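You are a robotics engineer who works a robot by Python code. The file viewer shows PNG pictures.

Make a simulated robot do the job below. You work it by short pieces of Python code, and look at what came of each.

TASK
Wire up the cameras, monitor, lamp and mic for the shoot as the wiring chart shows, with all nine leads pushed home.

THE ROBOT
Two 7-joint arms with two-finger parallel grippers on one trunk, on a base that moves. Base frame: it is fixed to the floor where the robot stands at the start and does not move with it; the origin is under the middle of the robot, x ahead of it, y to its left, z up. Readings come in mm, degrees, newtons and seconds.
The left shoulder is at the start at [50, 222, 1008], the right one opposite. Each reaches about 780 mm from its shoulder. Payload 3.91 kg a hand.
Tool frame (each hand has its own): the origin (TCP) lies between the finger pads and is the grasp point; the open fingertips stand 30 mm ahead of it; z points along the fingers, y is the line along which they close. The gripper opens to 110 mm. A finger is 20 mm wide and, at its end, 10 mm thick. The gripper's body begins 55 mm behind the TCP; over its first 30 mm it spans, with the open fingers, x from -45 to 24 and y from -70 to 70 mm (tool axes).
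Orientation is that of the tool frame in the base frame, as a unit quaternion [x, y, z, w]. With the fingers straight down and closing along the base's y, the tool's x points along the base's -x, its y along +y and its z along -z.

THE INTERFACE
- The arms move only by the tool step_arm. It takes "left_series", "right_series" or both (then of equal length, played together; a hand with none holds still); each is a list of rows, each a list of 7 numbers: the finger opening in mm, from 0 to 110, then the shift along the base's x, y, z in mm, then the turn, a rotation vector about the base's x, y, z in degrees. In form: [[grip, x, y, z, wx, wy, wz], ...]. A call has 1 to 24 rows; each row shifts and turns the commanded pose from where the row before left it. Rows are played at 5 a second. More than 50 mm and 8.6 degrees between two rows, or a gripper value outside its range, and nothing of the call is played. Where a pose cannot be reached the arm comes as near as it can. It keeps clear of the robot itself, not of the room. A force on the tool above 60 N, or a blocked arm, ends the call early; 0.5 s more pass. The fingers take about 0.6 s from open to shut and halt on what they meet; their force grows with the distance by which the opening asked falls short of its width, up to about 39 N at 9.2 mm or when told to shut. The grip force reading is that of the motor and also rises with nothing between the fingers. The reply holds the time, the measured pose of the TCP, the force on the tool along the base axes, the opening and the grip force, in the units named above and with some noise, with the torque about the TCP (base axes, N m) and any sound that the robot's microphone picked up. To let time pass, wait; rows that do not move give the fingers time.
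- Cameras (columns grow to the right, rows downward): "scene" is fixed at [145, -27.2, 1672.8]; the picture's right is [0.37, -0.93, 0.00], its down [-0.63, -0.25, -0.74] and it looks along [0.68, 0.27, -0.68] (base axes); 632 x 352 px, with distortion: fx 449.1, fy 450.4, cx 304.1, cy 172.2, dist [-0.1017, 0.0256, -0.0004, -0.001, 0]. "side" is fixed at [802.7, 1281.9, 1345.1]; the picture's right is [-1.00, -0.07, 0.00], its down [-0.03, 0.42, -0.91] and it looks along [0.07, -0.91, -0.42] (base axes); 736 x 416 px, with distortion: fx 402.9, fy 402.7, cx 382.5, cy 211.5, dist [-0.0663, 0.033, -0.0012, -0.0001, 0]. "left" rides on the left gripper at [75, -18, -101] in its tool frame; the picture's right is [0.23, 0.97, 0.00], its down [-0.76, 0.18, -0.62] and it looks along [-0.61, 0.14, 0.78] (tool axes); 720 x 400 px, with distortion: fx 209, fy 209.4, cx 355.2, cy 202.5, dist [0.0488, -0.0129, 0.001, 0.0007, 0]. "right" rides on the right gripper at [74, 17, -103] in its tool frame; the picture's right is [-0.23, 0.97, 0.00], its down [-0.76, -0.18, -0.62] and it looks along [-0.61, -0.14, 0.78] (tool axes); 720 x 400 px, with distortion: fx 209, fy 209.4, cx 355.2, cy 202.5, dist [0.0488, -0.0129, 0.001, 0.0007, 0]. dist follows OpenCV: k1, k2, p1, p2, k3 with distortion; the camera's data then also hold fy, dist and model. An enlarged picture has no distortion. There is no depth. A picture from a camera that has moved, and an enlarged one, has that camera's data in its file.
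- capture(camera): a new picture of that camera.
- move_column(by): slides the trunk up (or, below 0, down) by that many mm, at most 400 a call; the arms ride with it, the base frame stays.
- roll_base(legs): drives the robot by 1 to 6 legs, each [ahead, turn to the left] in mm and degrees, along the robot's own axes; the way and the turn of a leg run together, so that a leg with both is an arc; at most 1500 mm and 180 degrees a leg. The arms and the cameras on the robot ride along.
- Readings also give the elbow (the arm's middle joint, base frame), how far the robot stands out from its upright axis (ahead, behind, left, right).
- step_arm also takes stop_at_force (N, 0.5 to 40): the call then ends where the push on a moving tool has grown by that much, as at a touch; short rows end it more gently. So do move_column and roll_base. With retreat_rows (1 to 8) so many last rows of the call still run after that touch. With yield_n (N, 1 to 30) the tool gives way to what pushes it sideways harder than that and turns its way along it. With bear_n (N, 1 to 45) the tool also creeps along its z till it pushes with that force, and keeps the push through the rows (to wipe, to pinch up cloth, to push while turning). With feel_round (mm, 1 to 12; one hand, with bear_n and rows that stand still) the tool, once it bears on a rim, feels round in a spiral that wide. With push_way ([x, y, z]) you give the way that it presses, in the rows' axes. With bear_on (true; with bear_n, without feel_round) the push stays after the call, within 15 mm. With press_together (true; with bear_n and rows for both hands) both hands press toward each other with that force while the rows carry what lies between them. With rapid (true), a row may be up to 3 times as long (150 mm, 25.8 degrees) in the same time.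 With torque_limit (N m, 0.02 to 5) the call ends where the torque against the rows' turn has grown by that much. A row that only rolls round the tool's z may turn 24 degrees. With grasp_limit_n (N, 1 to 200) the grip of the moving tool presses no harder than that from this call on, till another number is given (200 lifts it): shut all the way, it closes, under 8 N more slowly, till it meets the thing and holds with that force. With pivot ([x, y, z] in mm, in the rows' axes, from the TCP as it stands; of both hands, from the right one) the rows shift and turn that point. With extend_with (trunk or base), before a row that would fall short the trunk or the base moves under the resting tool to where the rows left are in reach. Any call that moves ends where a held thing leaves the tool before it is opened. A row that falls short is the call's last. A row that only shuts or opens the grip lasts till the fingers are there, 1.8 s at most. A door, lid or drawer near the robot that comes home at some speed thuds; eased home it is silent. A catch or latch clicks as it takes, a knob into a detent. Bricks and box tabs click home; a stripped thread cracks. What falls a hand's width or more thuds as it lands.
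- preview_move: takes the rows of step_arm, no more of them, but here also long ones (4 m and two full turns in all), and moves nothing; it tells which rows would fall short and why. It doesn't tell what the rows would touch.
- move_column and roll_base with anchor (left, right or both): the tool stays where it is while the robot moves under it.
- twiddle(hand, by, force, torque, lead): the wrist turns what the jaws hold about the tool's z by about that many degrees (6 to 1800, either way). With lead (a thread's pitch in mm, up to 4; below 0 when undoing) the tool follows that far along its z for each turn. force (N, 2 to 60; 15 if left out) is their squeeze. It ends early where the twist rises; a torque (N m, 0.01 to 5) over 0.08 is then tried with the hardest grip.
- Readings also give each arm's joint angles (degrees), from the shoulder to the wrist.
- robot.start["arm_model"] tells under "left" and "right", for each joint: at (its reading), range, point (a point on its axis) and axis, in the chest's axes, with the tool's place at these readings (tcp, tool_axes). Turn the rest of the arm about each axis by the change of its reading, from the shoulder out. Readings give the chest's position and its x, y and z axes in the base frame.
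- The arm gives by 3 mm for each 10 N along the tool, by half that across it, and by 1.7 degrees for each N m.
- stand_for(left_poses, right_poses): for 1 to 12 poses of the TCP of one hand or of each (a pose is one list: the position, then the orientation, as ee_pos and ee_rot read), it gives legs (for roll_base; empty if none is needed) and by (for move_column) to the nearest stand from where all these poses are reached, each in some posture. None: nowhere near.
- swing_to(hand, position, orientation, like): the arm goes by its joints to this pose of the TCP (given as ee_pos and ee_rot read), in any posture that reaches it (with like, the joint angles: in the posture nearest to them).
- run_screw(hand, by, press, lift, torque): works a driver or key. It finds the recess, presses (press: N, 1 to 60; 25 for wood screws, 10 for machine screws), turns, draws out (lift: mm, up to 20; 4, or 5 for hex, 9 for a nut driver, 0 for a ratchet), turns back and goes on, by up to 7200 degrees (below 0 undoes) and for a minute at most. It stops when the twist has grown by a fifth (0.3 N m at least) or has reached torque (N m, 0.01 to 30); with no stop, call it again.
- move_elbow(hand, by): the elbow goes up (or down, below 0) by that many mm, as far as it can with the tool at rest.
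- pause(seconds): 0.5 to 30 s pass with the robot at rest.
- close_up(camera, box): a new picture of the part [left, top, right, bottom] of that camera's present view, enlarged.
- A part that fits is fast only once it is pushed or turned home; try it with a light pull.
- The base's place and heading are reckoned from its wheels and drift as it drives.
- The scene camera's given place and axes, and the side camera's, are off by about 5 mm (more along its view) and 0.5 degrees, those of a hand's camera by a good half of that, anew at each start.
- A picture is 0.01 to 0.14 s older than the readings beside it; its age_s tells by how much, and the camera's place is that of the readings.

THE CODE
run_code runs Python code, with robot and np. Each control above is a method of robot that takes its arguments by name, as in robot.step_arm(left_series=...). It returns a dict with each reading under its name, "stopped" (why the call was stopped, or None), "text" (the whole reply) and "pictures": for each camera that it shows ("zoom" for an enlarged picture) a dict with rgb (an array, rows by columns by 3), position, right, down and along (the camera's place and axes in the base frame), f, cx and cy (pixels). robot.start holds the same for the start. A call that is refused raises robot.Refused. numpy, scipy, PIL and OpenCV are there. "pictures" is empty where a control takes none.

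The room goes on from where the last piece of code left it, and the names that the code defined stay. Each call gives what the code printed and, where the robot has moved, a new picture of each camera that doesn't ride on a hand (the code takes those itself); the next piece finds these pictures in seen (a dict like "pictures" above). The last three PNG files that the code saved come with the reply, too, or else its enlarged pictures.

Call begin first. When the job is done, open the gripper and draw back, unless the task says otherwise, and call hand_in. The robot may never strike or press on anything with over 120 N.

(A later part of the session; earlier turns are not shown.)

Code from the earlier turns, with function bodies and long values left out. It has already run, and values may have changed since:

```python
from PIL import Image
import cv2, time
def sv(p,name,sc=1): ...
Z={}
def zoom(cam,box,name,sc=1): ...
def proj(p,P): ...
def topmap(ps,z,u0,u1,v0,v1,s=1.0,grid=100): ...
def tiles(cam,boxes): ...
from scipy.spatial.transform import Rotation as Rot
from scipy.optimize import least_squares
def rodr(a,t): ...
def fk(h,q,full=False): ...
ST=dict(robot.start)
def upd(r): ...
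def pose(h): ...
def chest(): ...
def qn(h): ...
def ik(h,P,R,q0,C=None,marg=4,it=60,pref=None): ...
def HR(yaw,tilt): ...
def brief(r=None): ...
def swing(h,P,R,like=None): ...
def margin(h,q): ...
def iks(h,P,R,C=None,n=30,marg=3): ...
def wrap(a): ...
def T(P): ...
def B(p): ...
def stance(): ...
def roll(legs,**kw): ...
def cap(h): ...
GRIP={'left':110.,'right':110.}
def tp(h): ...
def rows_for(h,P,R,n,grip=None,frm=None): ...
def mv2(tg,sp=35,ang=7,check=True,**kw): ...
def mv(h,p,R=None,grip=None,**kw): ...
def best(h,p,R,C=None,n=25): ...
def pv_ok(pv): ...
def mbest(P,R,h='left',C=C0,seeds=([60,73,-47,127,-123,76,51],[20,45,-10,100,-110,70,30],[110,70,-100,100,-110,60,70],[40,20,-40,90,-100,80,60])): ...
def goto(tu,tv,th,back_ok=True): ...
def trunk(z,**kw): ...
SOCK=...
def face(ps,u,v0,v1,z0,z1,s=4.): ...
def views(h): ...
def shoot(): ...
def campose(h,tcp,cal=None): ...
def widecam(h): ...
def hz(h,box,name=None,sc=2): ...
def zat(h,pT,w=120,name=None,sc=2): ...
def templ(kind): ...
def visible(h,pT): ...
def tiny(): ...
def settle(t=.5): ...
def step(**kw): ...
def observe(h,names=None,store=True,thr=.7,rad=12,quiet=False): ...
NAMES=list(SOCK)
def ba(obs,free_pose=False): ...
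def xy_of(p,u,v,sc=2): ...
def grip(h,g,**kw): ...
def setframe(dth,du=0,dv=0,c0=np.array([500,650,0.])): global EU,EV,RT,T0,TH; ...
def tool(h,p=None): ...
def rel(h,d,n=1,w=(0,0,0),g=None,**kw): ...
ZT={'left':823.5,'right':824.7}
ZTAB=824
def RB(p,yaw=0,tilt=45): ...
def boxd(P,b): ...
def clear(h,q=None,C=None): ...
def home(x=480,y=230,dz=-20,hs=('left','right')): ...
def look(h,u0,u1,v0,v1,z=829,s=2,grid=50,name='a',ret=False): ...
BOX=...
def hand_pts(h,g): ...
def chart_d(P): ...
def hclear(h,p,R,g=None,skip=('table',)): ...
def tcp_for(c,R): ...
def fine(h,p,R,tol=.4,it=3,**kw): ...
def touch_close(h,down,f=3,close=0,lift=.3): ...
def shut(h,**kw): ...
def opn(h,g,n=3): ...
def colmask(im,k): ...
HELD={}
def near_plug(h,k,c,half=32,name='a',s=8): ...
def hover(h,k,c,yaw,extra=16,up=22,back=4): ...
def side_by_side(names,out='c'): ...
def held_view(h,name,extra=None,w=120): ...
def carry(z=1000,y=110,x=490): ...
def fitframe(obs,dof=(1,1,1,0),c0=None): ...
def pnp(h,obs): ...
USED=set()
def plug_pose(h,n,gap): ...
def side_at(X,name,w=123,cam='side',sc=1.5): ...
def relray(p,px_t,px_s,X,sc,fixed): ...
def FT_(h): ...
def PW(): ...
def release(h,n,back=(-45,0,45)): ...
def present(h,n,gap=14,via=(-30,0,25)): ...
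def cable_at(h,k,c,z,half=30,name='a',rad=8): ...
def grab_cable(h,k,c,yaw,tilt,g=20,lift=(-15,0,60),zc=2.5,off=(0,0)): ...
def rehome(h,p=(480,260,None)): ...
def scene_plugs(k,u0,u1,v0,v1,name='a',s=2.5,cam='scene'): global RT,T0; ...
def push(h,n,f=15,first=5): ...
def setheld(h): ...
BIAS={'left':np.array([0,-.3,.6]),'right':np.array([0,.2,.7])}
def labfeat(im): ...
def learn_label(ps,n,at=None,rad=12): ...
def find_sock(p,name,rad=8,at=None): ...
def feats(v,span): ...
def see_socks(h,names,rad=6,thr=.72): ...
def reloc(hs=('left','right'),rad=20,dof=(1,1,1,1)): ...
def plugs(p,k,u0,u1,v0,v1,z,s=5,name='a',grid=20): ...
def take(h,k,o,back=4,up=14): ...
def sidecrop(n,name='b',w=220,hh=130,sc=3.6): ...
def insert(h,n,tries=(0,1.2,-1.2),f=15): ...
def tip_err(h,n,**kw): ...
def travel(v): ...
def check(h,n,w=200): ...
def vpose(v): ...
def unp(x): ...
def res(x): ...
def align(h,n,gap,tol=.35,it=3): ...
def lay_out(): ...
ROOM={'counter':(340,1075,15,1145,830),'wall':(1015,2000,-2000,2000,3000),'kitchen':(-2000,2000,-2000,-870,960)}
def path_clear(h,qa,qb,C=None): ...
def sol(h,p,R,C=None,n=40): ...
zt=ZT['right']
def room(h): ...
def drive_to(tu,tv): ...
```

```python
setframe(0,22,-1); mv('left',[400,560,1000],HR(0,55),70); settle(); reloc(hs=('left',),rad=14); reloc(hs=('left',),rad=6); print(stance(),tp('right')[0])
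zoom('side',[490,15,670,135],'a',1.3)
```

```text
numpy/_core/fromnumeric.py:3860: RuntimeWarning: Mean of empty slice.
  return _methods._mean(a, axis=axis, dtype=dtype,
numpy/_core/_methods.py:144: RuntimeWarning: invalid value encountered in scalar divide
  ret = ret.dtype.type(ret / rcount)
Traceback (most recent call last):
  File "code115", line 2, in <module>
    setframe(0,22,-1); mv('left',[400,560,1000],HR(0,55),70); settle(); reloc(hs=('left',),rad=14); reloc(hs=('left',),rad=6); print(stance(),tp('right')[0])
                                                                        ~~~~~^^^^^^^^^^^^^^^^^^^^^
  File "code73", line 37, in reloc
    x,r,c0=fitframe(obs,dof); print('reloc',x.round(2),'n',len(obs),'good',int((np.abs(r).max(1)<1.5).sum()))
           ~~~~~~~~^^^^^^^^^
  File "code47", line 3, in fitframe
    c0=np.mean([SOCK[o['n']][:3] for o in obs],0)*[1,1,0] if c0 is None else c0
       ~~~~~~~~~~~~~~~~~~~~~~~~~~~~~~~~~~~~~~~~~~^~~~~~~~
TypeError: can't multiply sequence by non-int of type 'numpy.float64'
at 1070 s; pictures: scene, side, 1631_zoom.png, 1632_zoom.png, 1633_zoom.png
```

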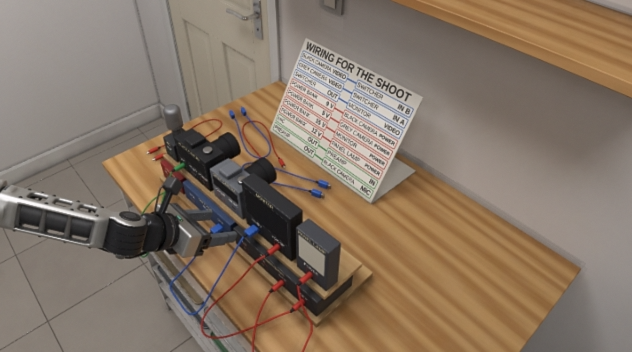

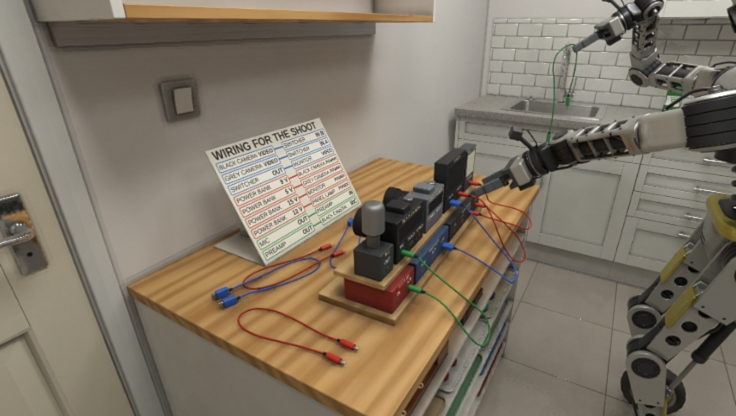

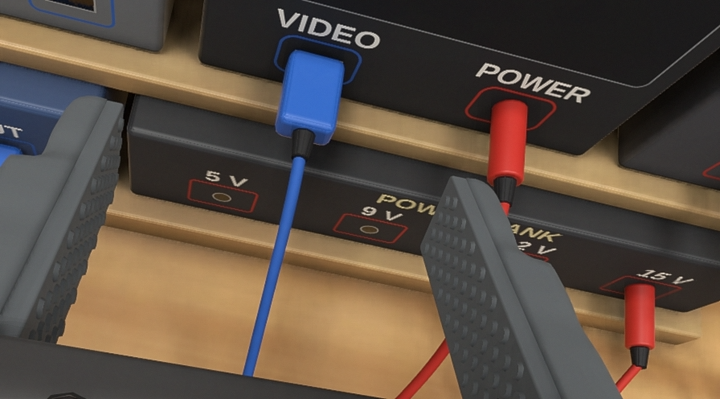

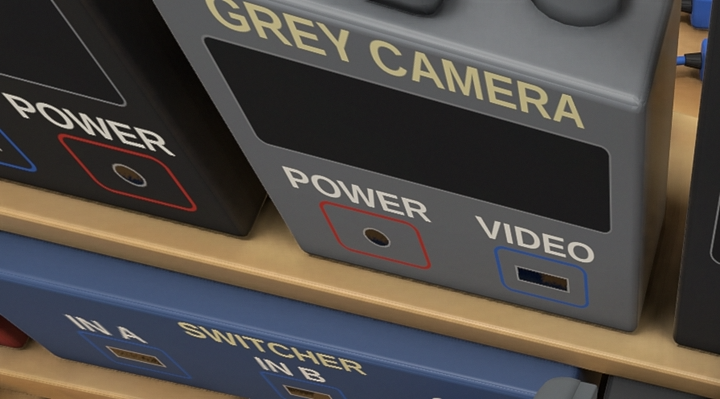

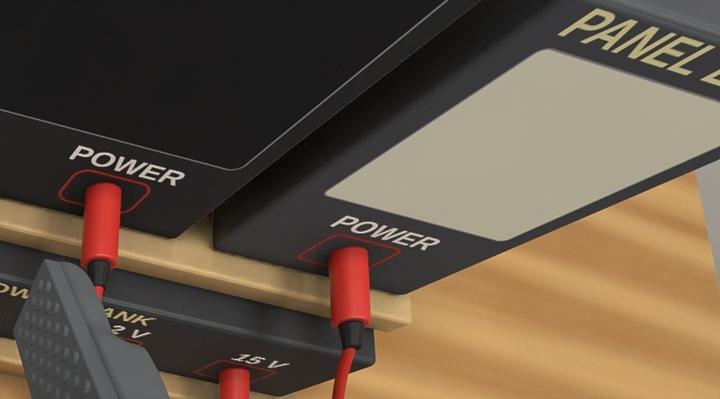

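```python
p=hz('left',[120,0,600,267]); A=cv2.resize(p['rgb'],None,fx=1.6,fy=1.6,interpolation=cv2.INTER_CUBIC)
for n in NAMES:
    q=(proj(p,B(SOCK[n][:3]))+.5)*1.6-.5
    if 0<q[0]<1152 and 0<q[1]<640: cv2.drawMarker(A,tuple(int(a) for a in q),(0,255,255),cv2.MARKER_CROSS,9,1); cv2.putText(A,n,(int(q[0])+4,int(q[1])-4),0,.4,(0,255,255),1)
Image.fromarray(A).save('a.png'); Z['m']=p
```

```text
at 1073 s; pictures: a.png
```

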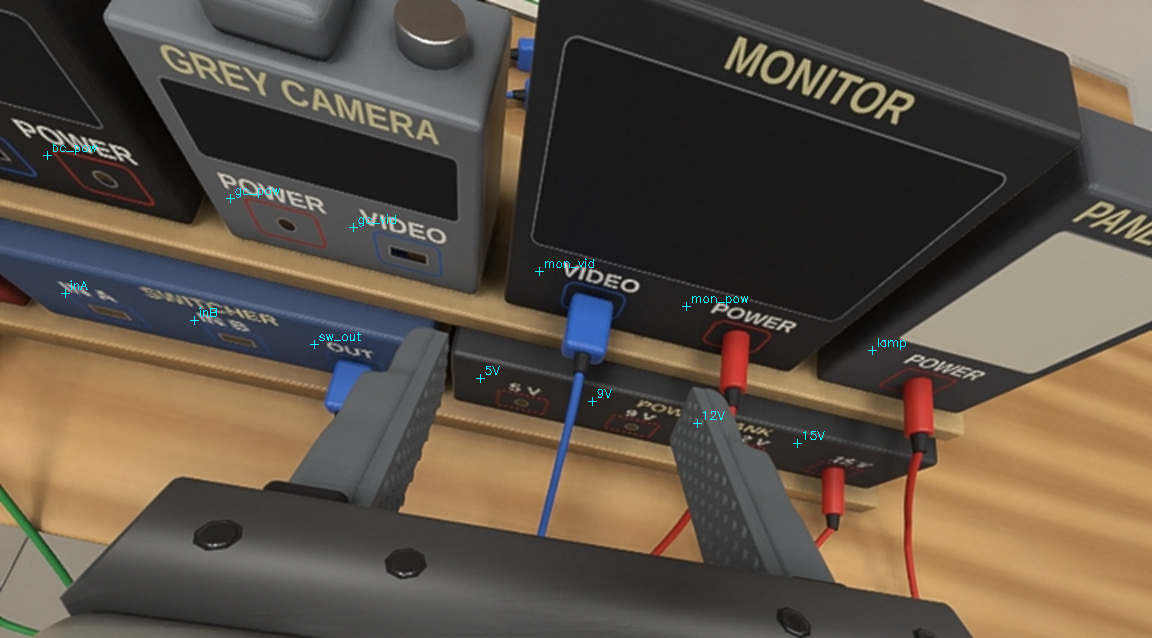

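```python
def manual(p,pts,sc):
    obs=[dict(h=p['hand'],n=n,xy=xy_of(p,*a,sc=sc),tcp=p['tcp']) for n,a in pts.items()]; c0=np.mean([SOCK[o['n']][:3] for o in obs],0)*[1,1,0]
    def res(x):
        Rz=Rot.from_euler('z',x[0],degrees=True).as_matrix()
        return np.concatenate([proj(p,B(Rz@(np.array(SOCK[n][:3])-c0)+c0+[x[1],x[2],0]))-((np.array(a)+.5)/sc-.5) for n,a in pts.items()])
    s=least_squares(res,np.zeros(3)); print(s.x.round(2),np.abs(s.fun).max().round(1)); setframe(*s.x,c0)
manual(Z['m'],dict(bc_pow=(106,180),gc_pow=(288,225),gc_vid=(408,255),inA=(109,313),inB=(237,339),**{'5V':(521,402),'9V':(631,427)}),1.6)
reloc(hs=('left',),rad=8); print(stance(),tp('right')[0])
mv('left',[400,520,1090],HR(0,45),30)
zoom('side',[490,25,650,155],'a',1.2)
```

```text
[ -1.08  -7.06 -23.25] 2.4
reloc [-0.06 -0.97 -1.17  1.76] n 13 good 13
(np.float64(-157.0), np.float64(261.2), np.float64(-1.4)) [ 289.93109074   58.90135265 1300.9       ]
at 1078 s; pictures: scene, side, a.png
```

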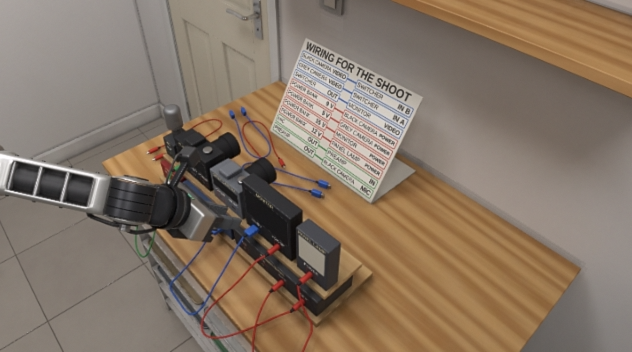

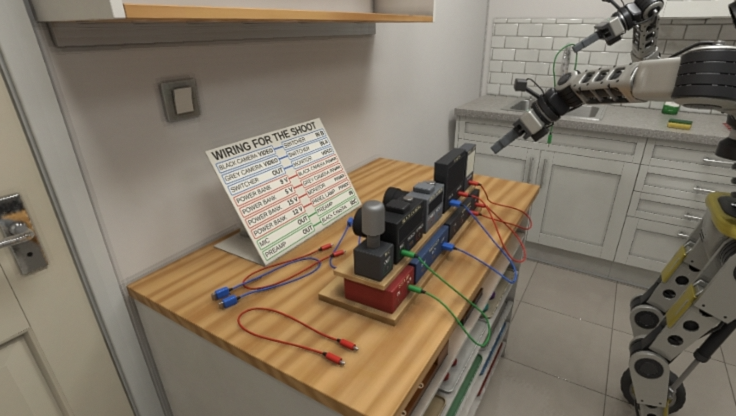

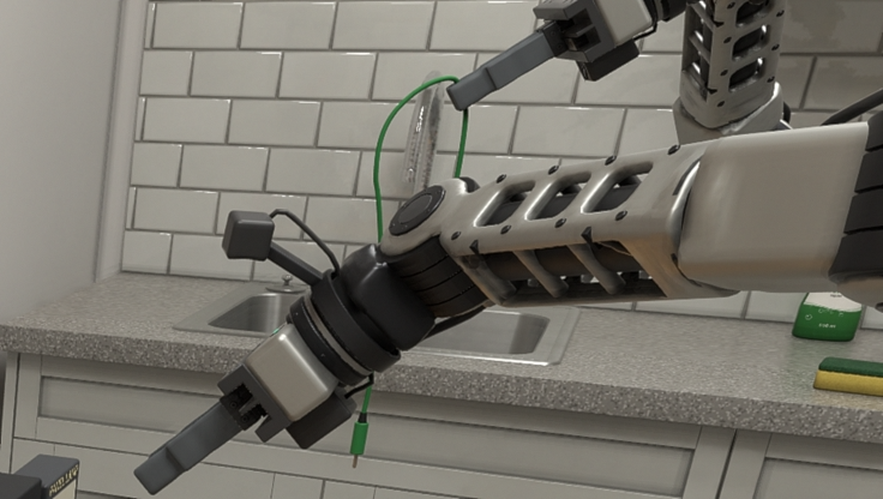

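```python
roll([[0,1.4],[165,0]]); print(stance())
mv('right',[570,175,1225],HR(40,55),sp=10); settle(5)
mv('right',[470,120,1110],HR(45,50),sp=10); mv('right',[325,0,900],HR(50,45),sp=12); settle(1)
trunk(1110,anchor='right')
mv('left',[500,260,1100],HR(0,45),100); mv('left',[500,210,1010],HR(5,45)); settle(); brief()
p=look('left',460,720,60,340,name=None); pl=plugs(p,'g',460,720,60,340,ZTAB+6,s=2,grid=50)
```

```text
(np.float64(10.4), np.float64(258.5), np.float64(-0.0))
TRUNK STOPPED the force on the tool passed its limit at 64 N (the readings are from after the stop); the commanded pose is now the measured one
  > stops so far: 1, the hardest at 64 N
  > stops so far: 1, the hardest at 64 N
WARN left off by 5.2
l: [ 530.5  -51.  1011.8] F[-0.7  0.7 -0.5] gap 100.2 q[ 113    2 -109   97 -114   78  106]
r: [ 274.3 -156.   903.4] F[ 0.   0.2 -0.7] gap 2.1 q[ 22 106 -54 138 -80  15 -29]
base [118.0, 218.2, -27.9] out [525.0, 293.0, 293.0, 580.0] chest [117.6, 222.9, 1124.2] t=1110.4
at 1111 s; hardest force stop 64 N; pictures: scene, side, a.png
```

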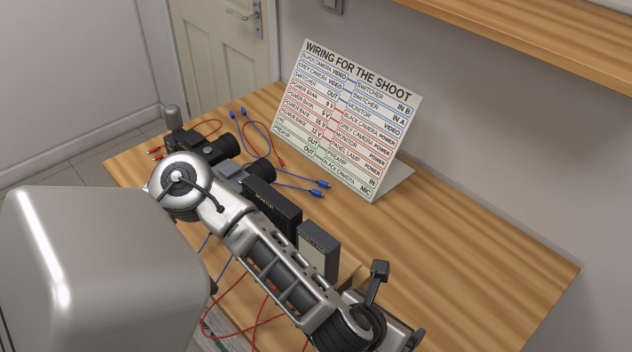

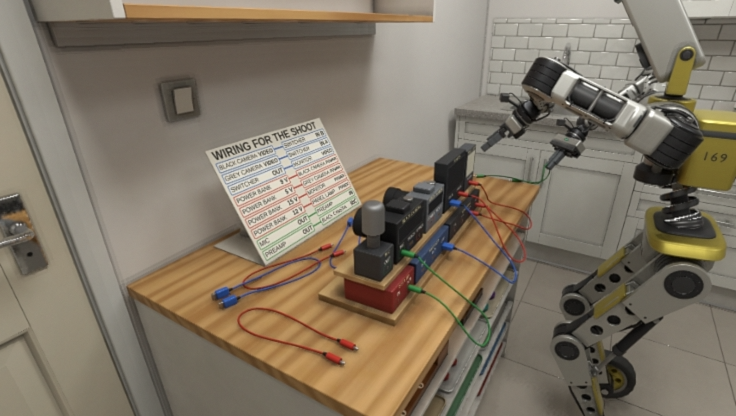

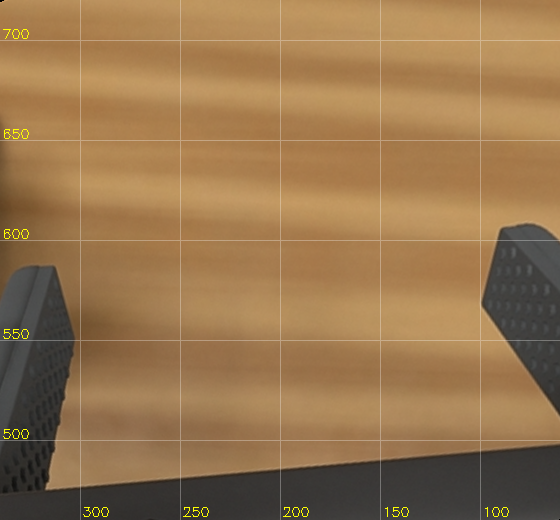

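```python
BOX['plugsU']=(465,512,385,930,940)
def guard(h,P,R,lim,what,skip=('table','plugsU')):
    k,d=hclear(h,P,R,skip=skip)
    if d<lim: raise RuntimeError(f'guard: {what}: {h} hand {d} mm from {k} at {np.round(P)}')
_trunk,_roll,_mv2=trunk,roll,mv2
def trunk(z,**kw):
    by=z-ST['chest position'][2]; c,Rc=chest()
    for h in('left','right'):
        if kw.get('anchor') in(h,'both'): continue
        P,R=tp(h)
        for s in(.5,1): guard(h,P+[0,0,by*s],R,min(20,hclear(h,P,R,skip=())[1]-1),'trunk',skip=())
        cl=clear(h,C=(c+[0,0,by],Rc))
        if min(a[1] for a in cl.values())<15 and by<0: raise RuntimeError(f'guard: trunk: {h} arm {cl}')
    _trunk(z,**kw)
def roll(legs,**kw):
    u,v,hd=stance(); rel_={}
    for h in('left','right'):
        if kw.get('anchor') in(h,'both'): continue
        P,R=tp(h); Rz=Rot.from_euler('z',hd,degrees=True).as_matrix(); rel_[h]=(Rz.T@(P-[u,v,0]),Rz.T@R,hclear(h,P,R,skip=())[1])
    for a,t in legs:
        for i in range(20):
            hd+=t/40; u+=a/20*np.cos(np.radians(hd)); v+=a/20*np.sin(np.radians(hd)); hd+=t/40; Rz=Rot.from_euler('z',hd,degrees=True).as_matrix()
            if boxd(np.array([u,v,0]),(352+.037*v,1075,15,1145,824))<303: raise RuntimeError(f'guard: base near the counter at {u:.0f},{v:.0f}')
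            for h,(p,R,d0) in rel_.items(): guard(h,Rz@p+[u,v,0],Rz@R,min(25,d0-1),'roll',skip=())
    return _roll(legs,**kw)
def mv2(tg,lim=6,**kw):
    for h,t in tg.items():
        P0,R0=tp(h); P1=P0 if t[0] is None else np.array(t[0],float); R1=R0 if t[1] is None else t[1]; w=Rot.from_matrix(R1@R0.T).as_rotvec(); d0=hclear(h,P0,R0,skip=('table','plugsU'))[1]
        for s in np.linspace(0,1,9)[1:]: guard(h,P0+(P1-P0)*s,Rot.from_rotvec(w*s).as_matrix()@R0,min(lim,d0-1),'move')
    return _mv2(tg,**kw)
_hc=hclear
def hclear(h,p,R,g=None,skip=('table','plugsU')): return _hc(h,p,R,g,skip)
mv('left',[440,170,1060],HR(0,45)); settle()
look('left',340,720,0,340,z=829,s=1.4,grid=50,name='a')
zoom('side',[320,120,520,330],'b',1); side_by_side('ab')
```

```text
> stops so far: 1, the hardest at 64 N
WARN left off by 4.1
at 1116 s; pictures: scene, side, c.png
```

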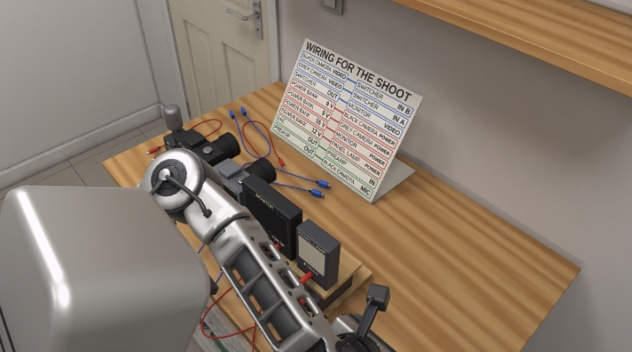

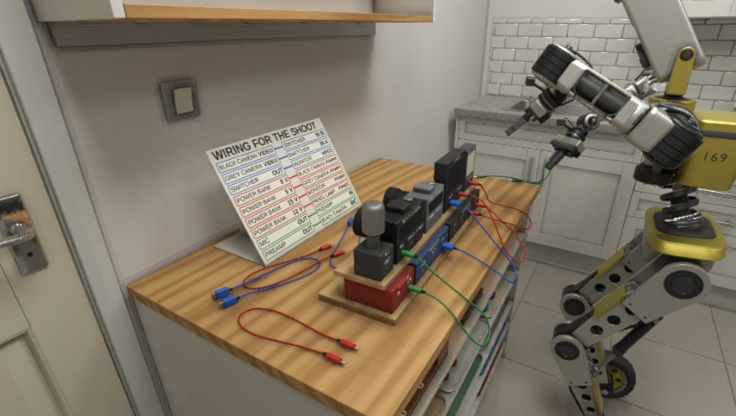

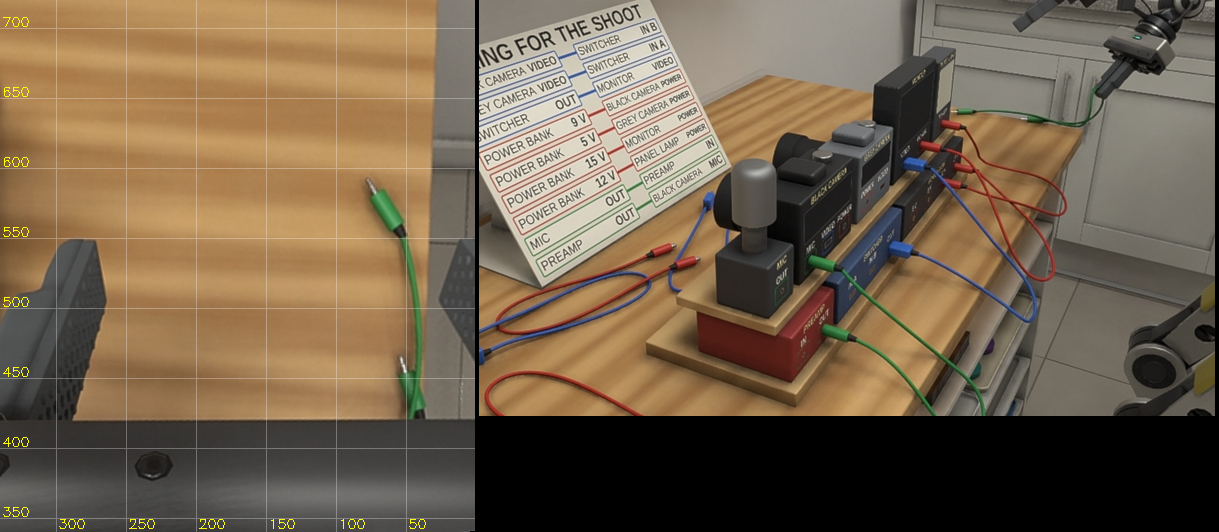

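```python
def step(**kw):
    r=upd(robot.step_arm(**kw))
    for h in('left','right'):
        if h+'_series' in kw: GRIP[h]=kw[h+'_series'][-1][0]
    if r['stopped']: print('STOPPED:',r['stopped'])
    for l in r['text'].split('\n'):
        if not any(l.startswith(k) for k in('clock','left_','right_','trunk travel','robot x','stands out','chest ','stopped','at ','left joints allow','right joints allow','stops so far: 1,')) and l.strip(): print('  >',l)
    return r
mv('left',[480,330,1150],HR(0,45),30); mv('left',[490,480,1160],HR(-10,45))
mv('right',[450,70,1100],HR(55,45),sp=12); trunk(1190); mv('right',[625,145,1215],HR(78,50),sp=10); settle(5); brief()
zoom('scene',[330,150,600,350],'a',1)
mv('right',[400,140,900],HR(88,45),sp=13); mv('right',[378,140,864],sp=10); settle(1.5)
mv('left',[500,300,1160],HR(0,45),100); mv('left',[500,230,1120],HR(0,45)); settle()
p=look('left',440,720,20,340,name=None); pl=plugs(p,'g',440,720,20,340,ZTAB+6,s=1.5,grid=50,name='b'); side_by_side('ab')
```

```text
l: [ 645.6  187.  1229.7] F[ 0.2  0.2 -0.4] gap 30.0 q[127  59 -98 115 -96  72  50]
r: [ 607.8 -169.4 1215.1] F[ 0.   0.  -0.1] gap 2.1 q[ 89  19 -42  45 -85  92 -50]
base [118.0, 218.2, -27.9] out [665.0, 293.0, 531.0, 376.0] chest [118.2, 222.7, 1190.2] t=1138.9
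plug [554.5 222.6] yaw 21.6 L 29.8 W 11.0
at 1153 s; pictures: scene, side, c.png
```

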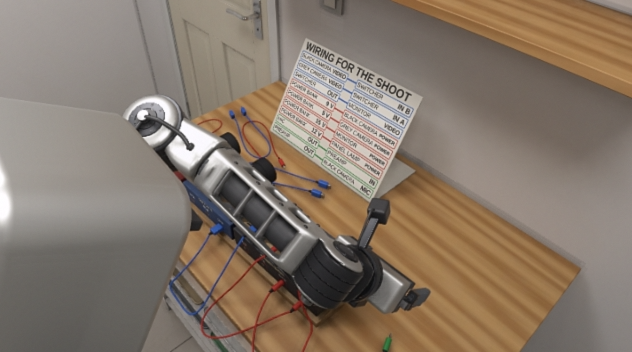

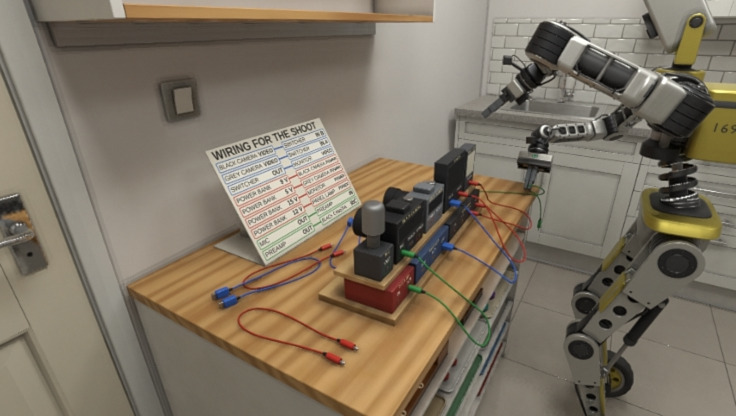

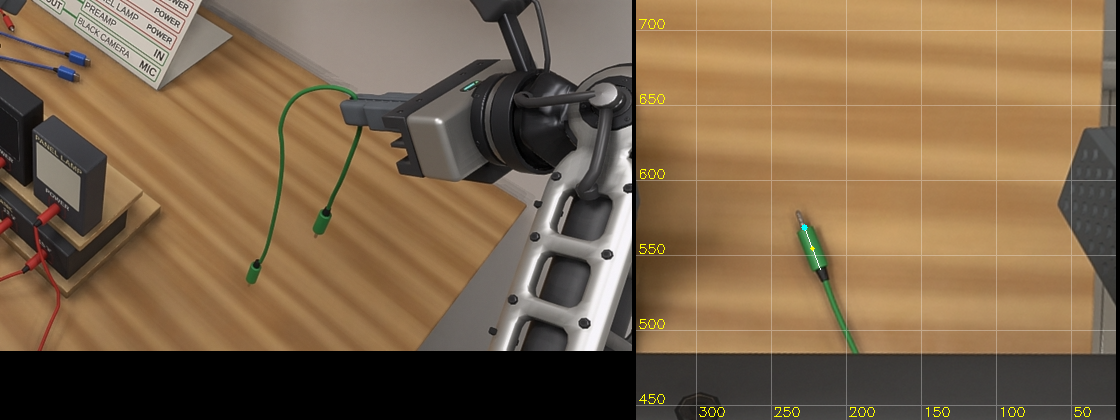

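```python
mv('right',[300,125,872],HR(88,58),sp=8); trunk(1120,anchor='right'); settle(1)
mv('left',[500,210,990],HR(15,45),70); settle()
p=look('left',440,680,80,320,name=None); pl=plugs(p,'g',440,680,80,320,ZTAB+6,s=2,grid=50); brief()
```

```text
plug [538.5 168.4] yaw 22.7 L 29.7 W 11.4
l: [527.4 -52.4 989.2] F[-0.1 -0.3 -0.2] gap 70.3 q[ 108   -3 -108   91 -115   87  112]
r: [311.  -34.4 874.1] F[-0.1 -0.5 -0.3] gap 2.1 q[  6  69 -31 129 -72  47 -63]
base [118.0, 218.2, -27.9] out [529.0, 293.0, 293.0, 569.0] chest [118.2, 223.3, 1119.9] t=1160.3
at 1161 s; pictures: scene, side, a.png
```

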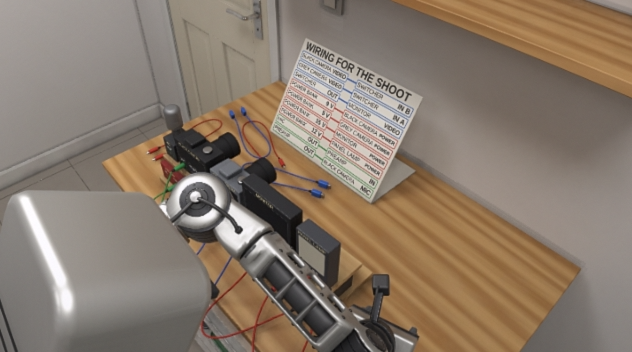

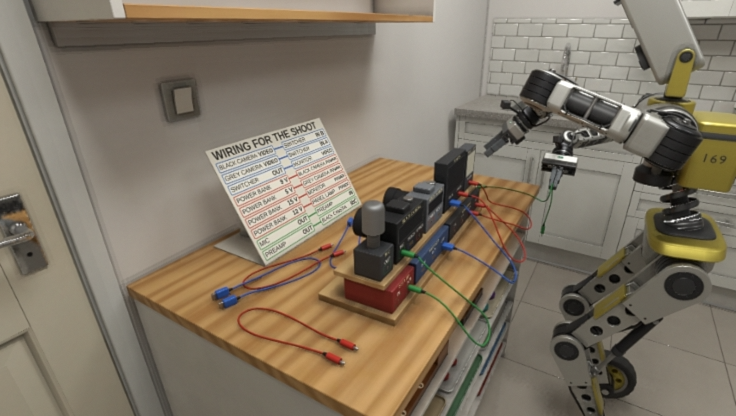

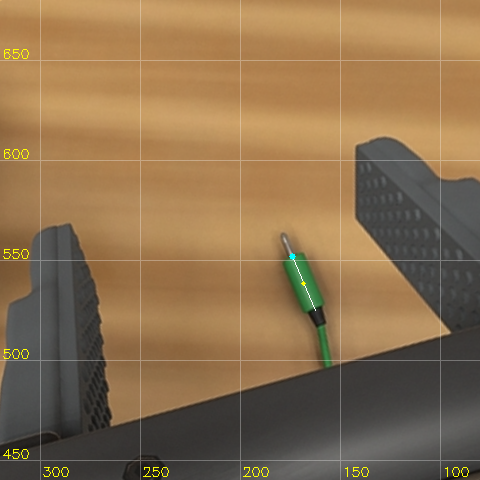

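```python
o=hover('left','g',[538.5,168.4],16); assert abs(o['yaw']-20)<15
o['yaw']=o['yaw']-5; take('left','g',o); side_by_side('ab'); rel('left',[0,10,80],5)
```

```text
clear ('shelf', 130)
{'upper': ('mon', 123), 'fore': ('mon', 114)}
plug [540.3 167.5] yaw 23.0 L 29.3 W 11.5
touch corner [534.  165.5 823.1] F [-0.6, 0.6, 0.5]
gap 10.7 gripF 38.8 F [-0.5, 2.5, 3.2]
plug [541.4 168.2] yaw 22.7 L 29.8 W 9.6
in hand: centre [-0.7  0.7 30.6] corner z 823.1
in-hand height fix -0.0
at 1173 s; pictures: scene, side, c.png
```

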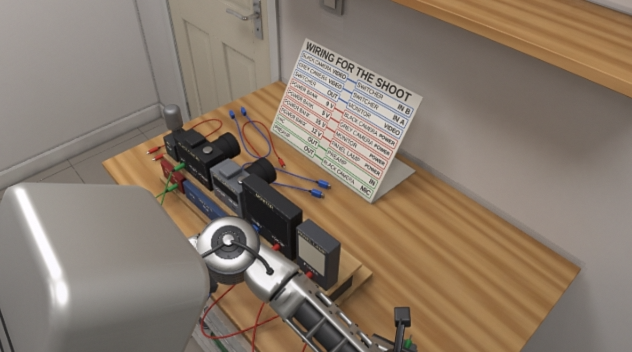

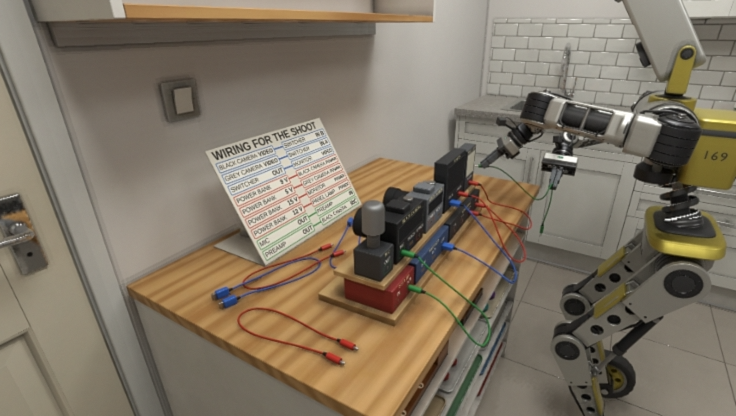

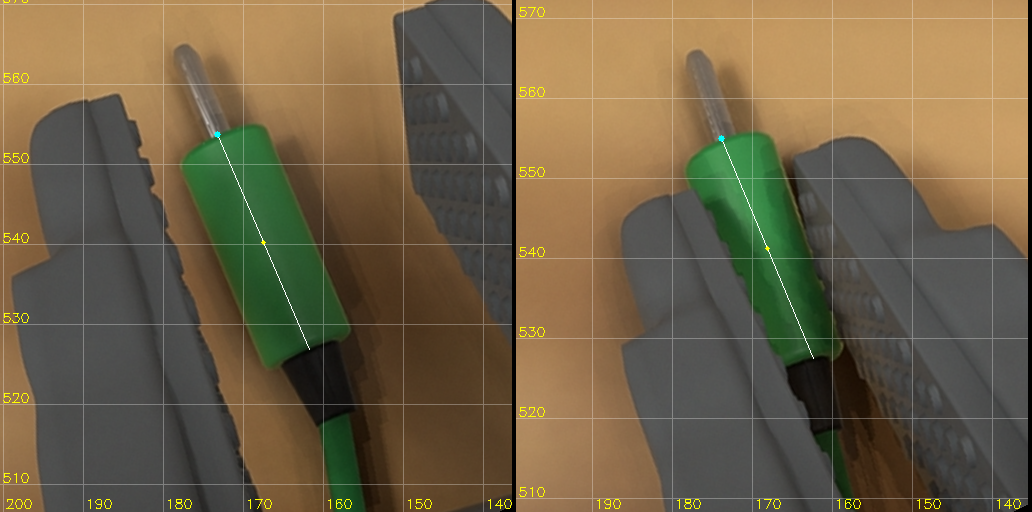

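```python
mv('left',[470,260,1020],HR(-15,45),sp=14); mv('left',[435,325,1010],HR(-45,45),sp=14)
mv('right',[330,90,1080],HR(75,50),sp=12); mv('right',[645,130,1055],HR(80,45),sp=10); settle(4)
mv('right',[590,130,1015],sp=8); mv('right',[450,130,866],HR(85,45),sp=9); settle(1)
sv(cap('right'),'a.png'); zoom('side',[440,140,580,219],'b',1); side_by_side('ab')
```

```text
WARN right off by 7.3
at 1202 s; pictures: scene, side, c.png
```

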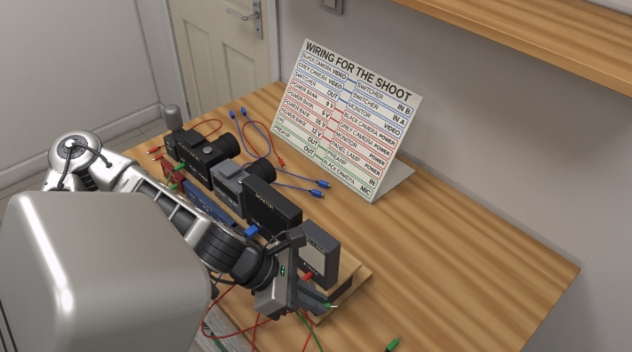

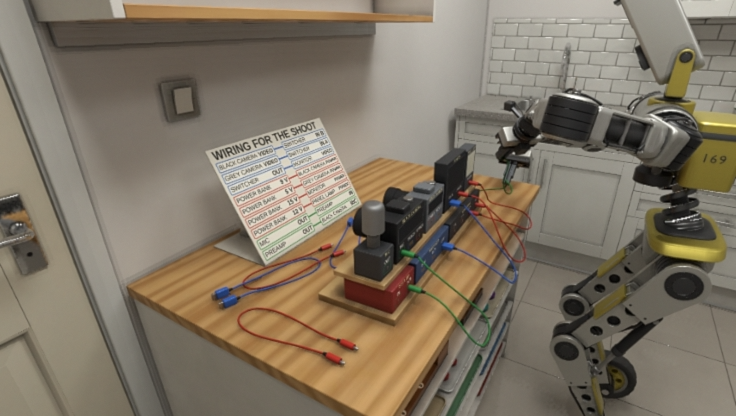

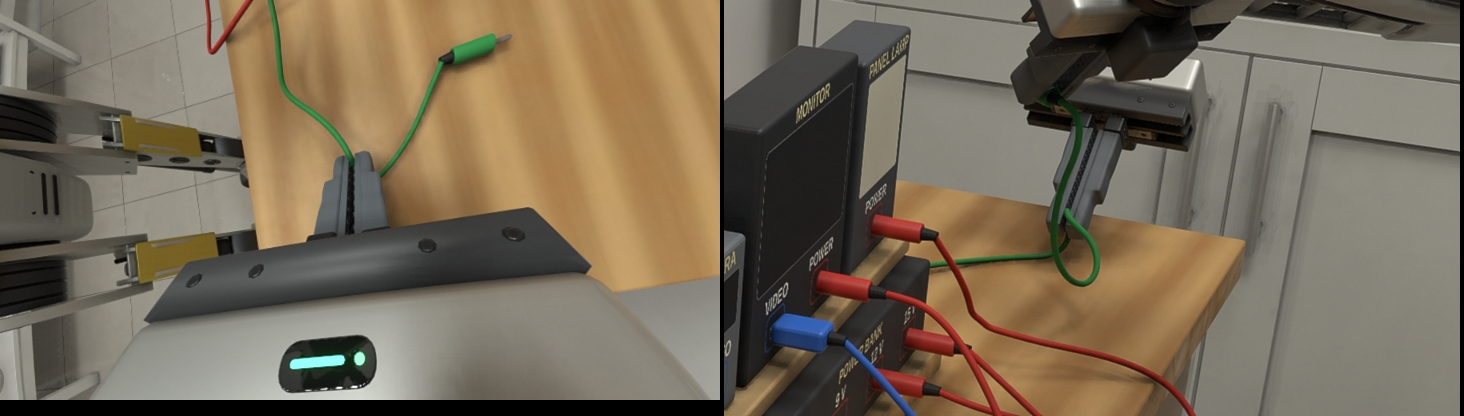

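```python
opn('right',24); rel('right',[0,-20,70],4); mv('right',[510,130,980],HR(15,45),90); settle(1)
p=look('right',440,700,60,340,name=None); pl=plugs(p,'g',440,700,60,340,ZTAB+6,s=2,grid=50)
```

```text
plug [574.1 238.8] yaw -34.5 L 29.9 W 12.9
at 1208 s; pictures: scene, side, a.png
```

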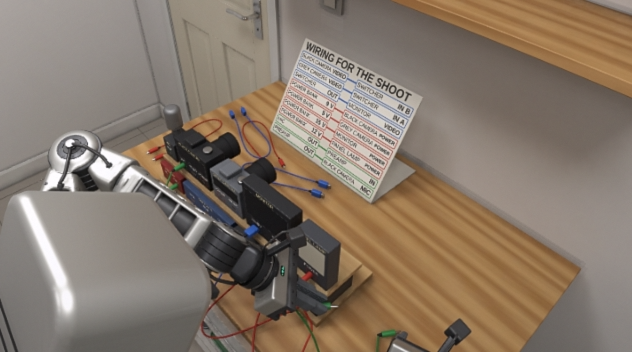

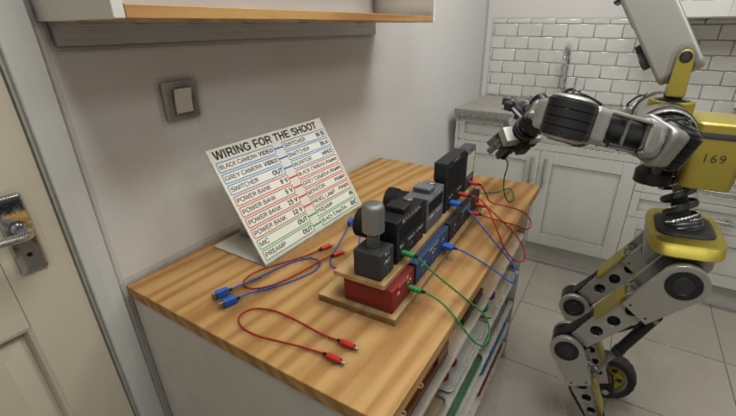

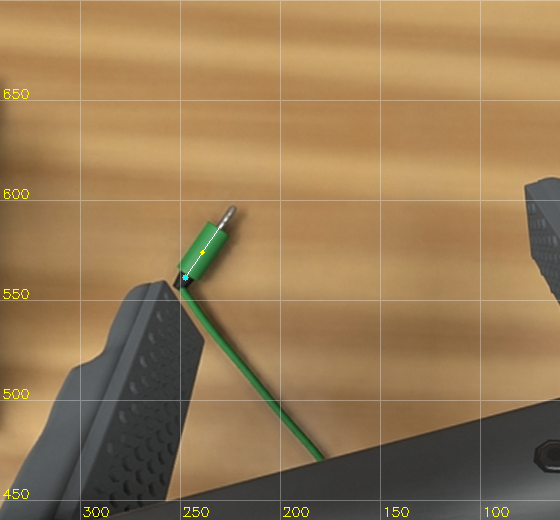

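```python
mv('left',[435,370,1115],HR(-45,45),sp=10); settle(1.5)
p=look('right',440,700,60,340,name=None); pl=plugs(p,'g',440,700,60,340,ZTAB+6,s=2,grid=50)
```

```text
plug [562.4 224.8] yaw -34.7 L 29.7 W 12.5
at 1213 s; pictures: scene, side, a.png
```

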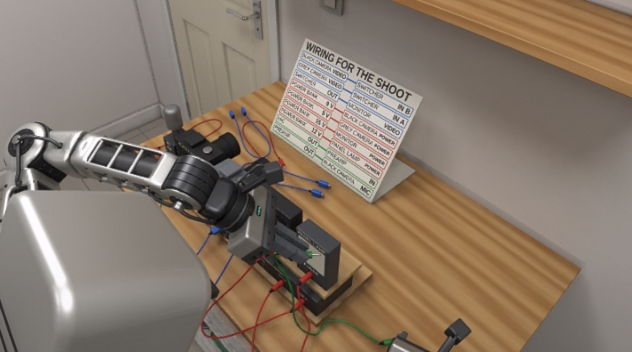

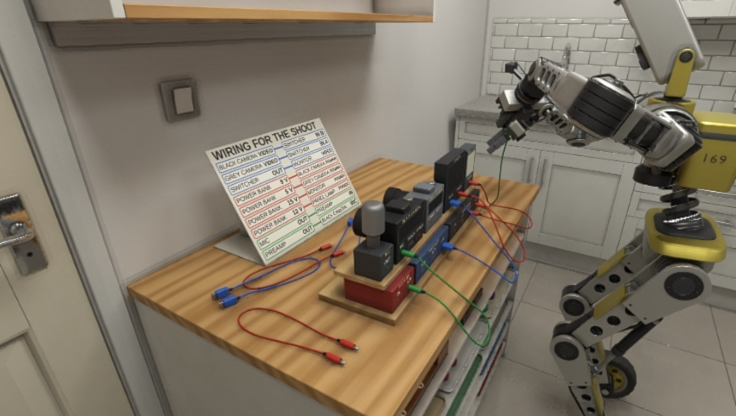

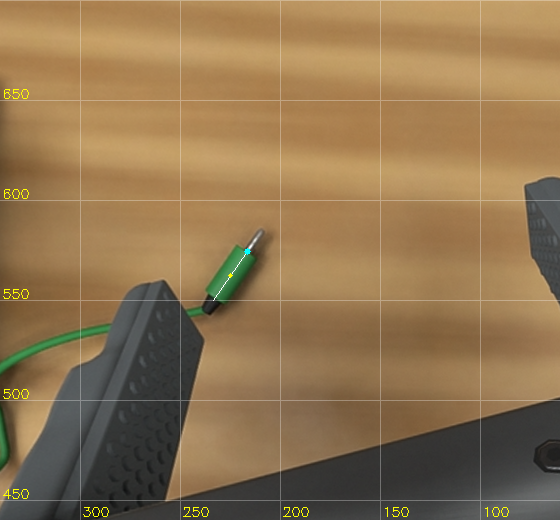

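```python
o=hover('right','g',[562.4,224.8],-23,extra=18); assert abs(o['yaw']+34)<15
o['yaw']=o['yaw']+11; take('right','g',o); side_by_side('ab'); rel('right',[0,-30,70],5)
mv('right',[520,130,1040],HR(5,45),sp=14); held_view('right','a'); Image.open('a.png').resize((720,400)).save('a.png')
```

```text
clear ('shelf', 28)
{'upper': ('table', 138), 'fore': ('mon', 62)}
plug [562.5 224.4] yaw -34.5 L 29.1 W 11.3
touch corner [557.1 227.2 824.2] F [0.7, 0.0, 0.6]
gap 10.8 gripF 38.9 F [0.1, -0.1, 2.9]
plug [563.6 223.5] yaw -27.9 L 29.7 W 9.9
in hand: centre [-0.9 -1.  30.4] corner z 824.1
in-hand height fix 0.0
at 1228 s; pictures: scene, side, c.png, a.png
```

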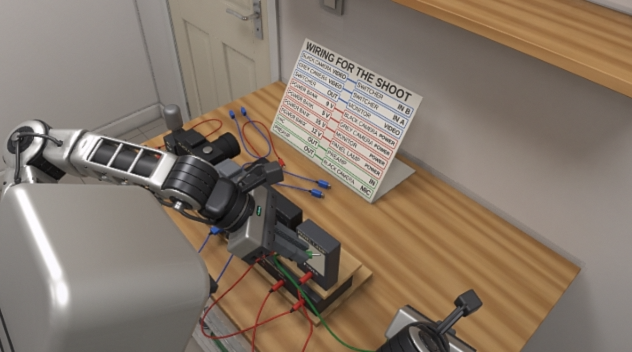

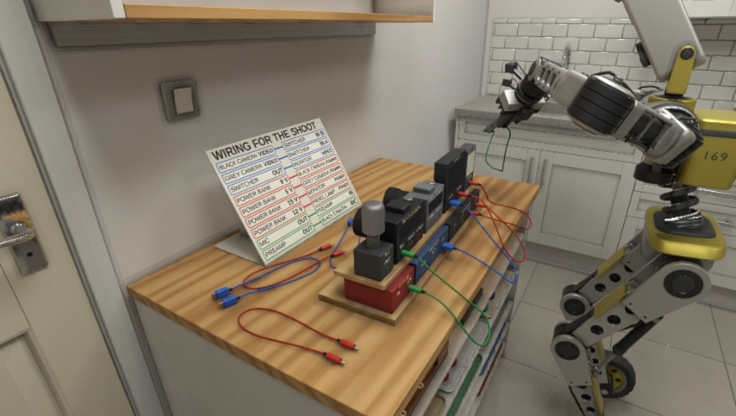

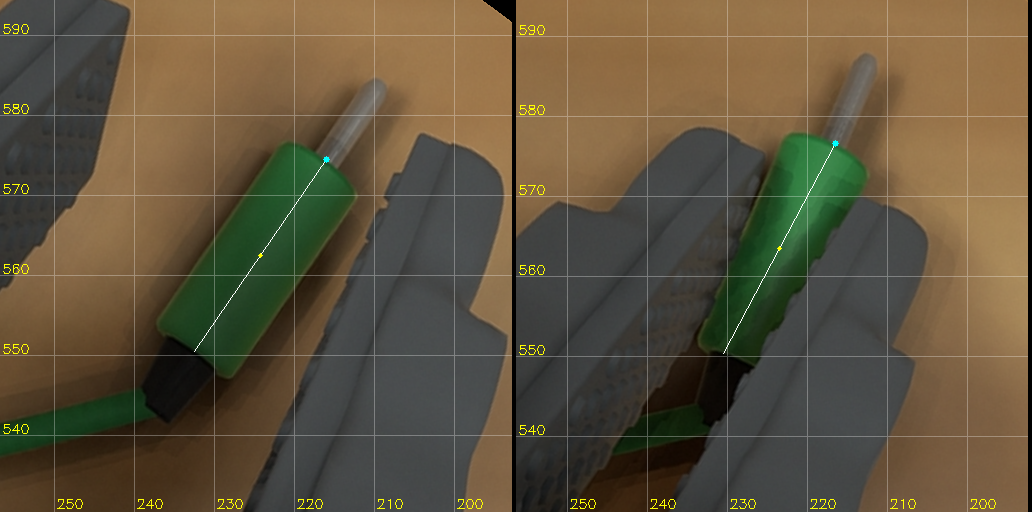

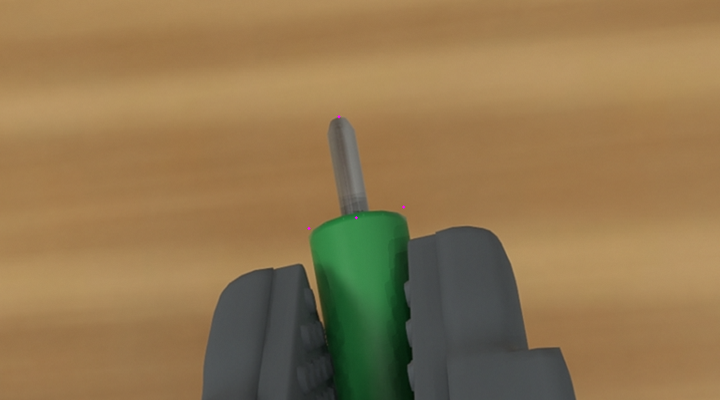

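```python
def reloc(hs=('left','right'),rad=20,dof=(1,1,1,1)):
    obs=[]
    for h in hs: obs+=see_socks(h,feats(tp(h)[0][1],170),rad=rad,thr=.72)
    if len(obs)<4: raise RuntimeError('reloc: too few landmarks')
    x,r,c0=fitframe(obs,dof); g=int((np.abs(r).max(1)<1.5).sum()); print('reloc',x.round(2),'n',len(obs),'good',g)
    if g<4: raise RuntimeError('reloc failed')
    setframe(x[0],x[1],x[2],c0)
travel(900)
mv2({'left':([365,920,960],HR(0,45)),'right':([360,700,965],HR(0,45))},sp=15)
BIAS['left'][2]=-.5
present('left','pre_in',gap=18); e=align('left','pre_in',3,tol=.5,it=2); check('left','pre_in')
```

```text
WARN right off by 4.1
stance [-1.393e+02  9.107e+02 -7.000e-01]
reloc [ -0.24 -10.9    3.59   2.1 ] n 7 good 6
(np.float64(-128.4), np.float64(904.6), np.float64(-0.4))
tip-socket [-18.16  -2.53   3.19] ypr [ 0.9 -0.   0.1] corr [-2.1  2.1  0.5] res 0.2 sdz 0.45 n 7 
tip-socket [-4.7   1.16  0.4 ] ypr [ 0.4 -0.1  0.1] corr [-3.3  0.7  0.3] res 0.19 sdz 0.42 n 7 
tip-socket [-2.38  0.21 -0.11] ypr [ 0.3  0.1 -0.1] corr [-2.3  1.7 -0.4] res 0.24 sdz 0.32 n 8
at 1255 s; pictures: scene, side, c.png
```

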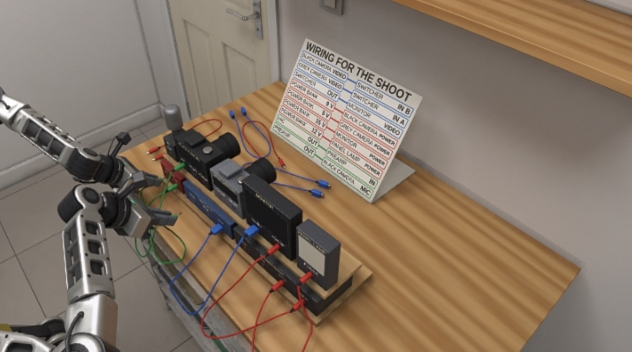

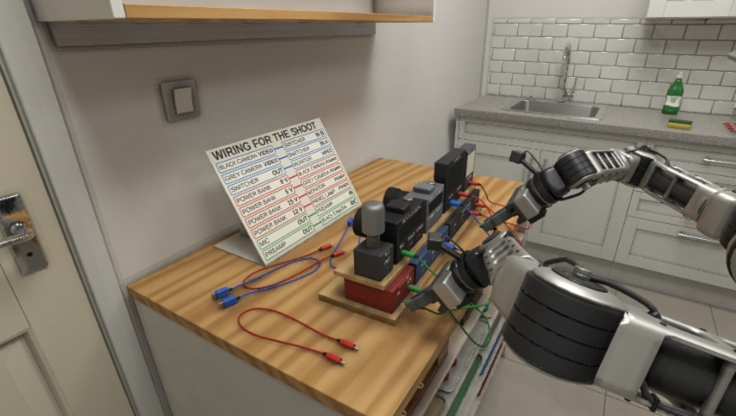

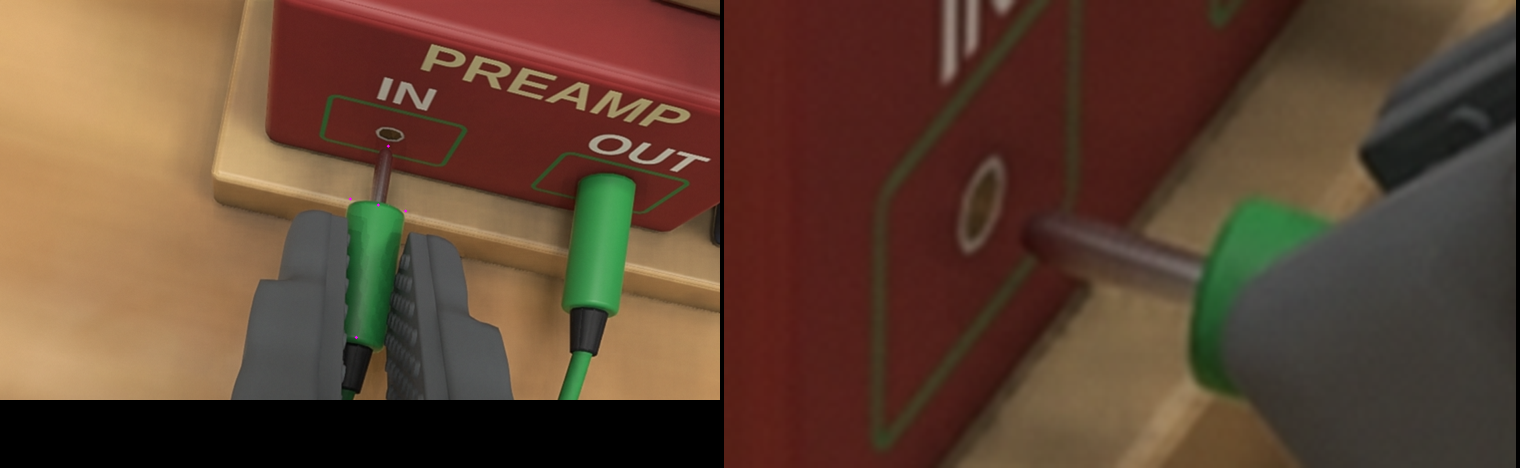

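```python
import inspect
print(BIAS, HELD.keys(), USED)
print(tp('left'), tp('right'), stance())
```

```text
{'left': array([ 0. , -0.3, -0.5]), 'right': array([0. , 0.2, 0.2])} dict_keys(['left', 'right']) {'pre_out', 'lamp', 'sw_out', '15V', '12V', 'bc_mic', 'mon_pow', 'mon_vid'}
(array([436.63999763, 919.99914561, 878.9       ]), array([[ 7.09925388e-01, -8.01115721e-03,  7.04231330e-01],
       [-5.55789311e-03, -9.99967893e-01, -5.77255003e-03],
       [ 7.04254964e-01,  1.84037360e-04, -7.09947119e-01]])) (array([360.72363816, 699.33486131, 966.3       ]), array([[ 7.07023357e-01, -2.26188252e-03,  7.07186578e-01],
       [-5.39748279e-04, -9.99996320e-01, -2.65878852e-03],
       [ 7.07189990e-01,  1.49812285e-03, -7.07021976e-01]])) (np.float64(-128.4), np.float64(904.6), np.float64(-0.4))
at 1255 s; pictures: none, as the robot has not moved
```

```python
BIAS['left'][2]=0.2
print(align('left','pre_in',3,tol=.4,it=2)); check('left','pre_in')
```

```text
tip-socket [-2.4   0.31 -0.72] ypr [ 0.3  0.1 -0.1] corr [-2.4  1.8 -0.3] res 0.24 sdz 0.33 n 8 
tip-socket [-3.06 -0.4  -0.79] ypr [ 0.3  0.1 -0.1] corr [-2.5  0.7  0.4] res 0.22 sdz 0.32 n 8 
tip-socket [-3.09 -0.52  0.25] ypr [ 0.3  0.1 -0.1] corr [-2.4  2.2  0.4] res 0.2 sdz 0.32 n 8 
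[-3.08704461 -0.51643947  0.24525804]
at 1257 s; pictures: scene, side, c.png
```

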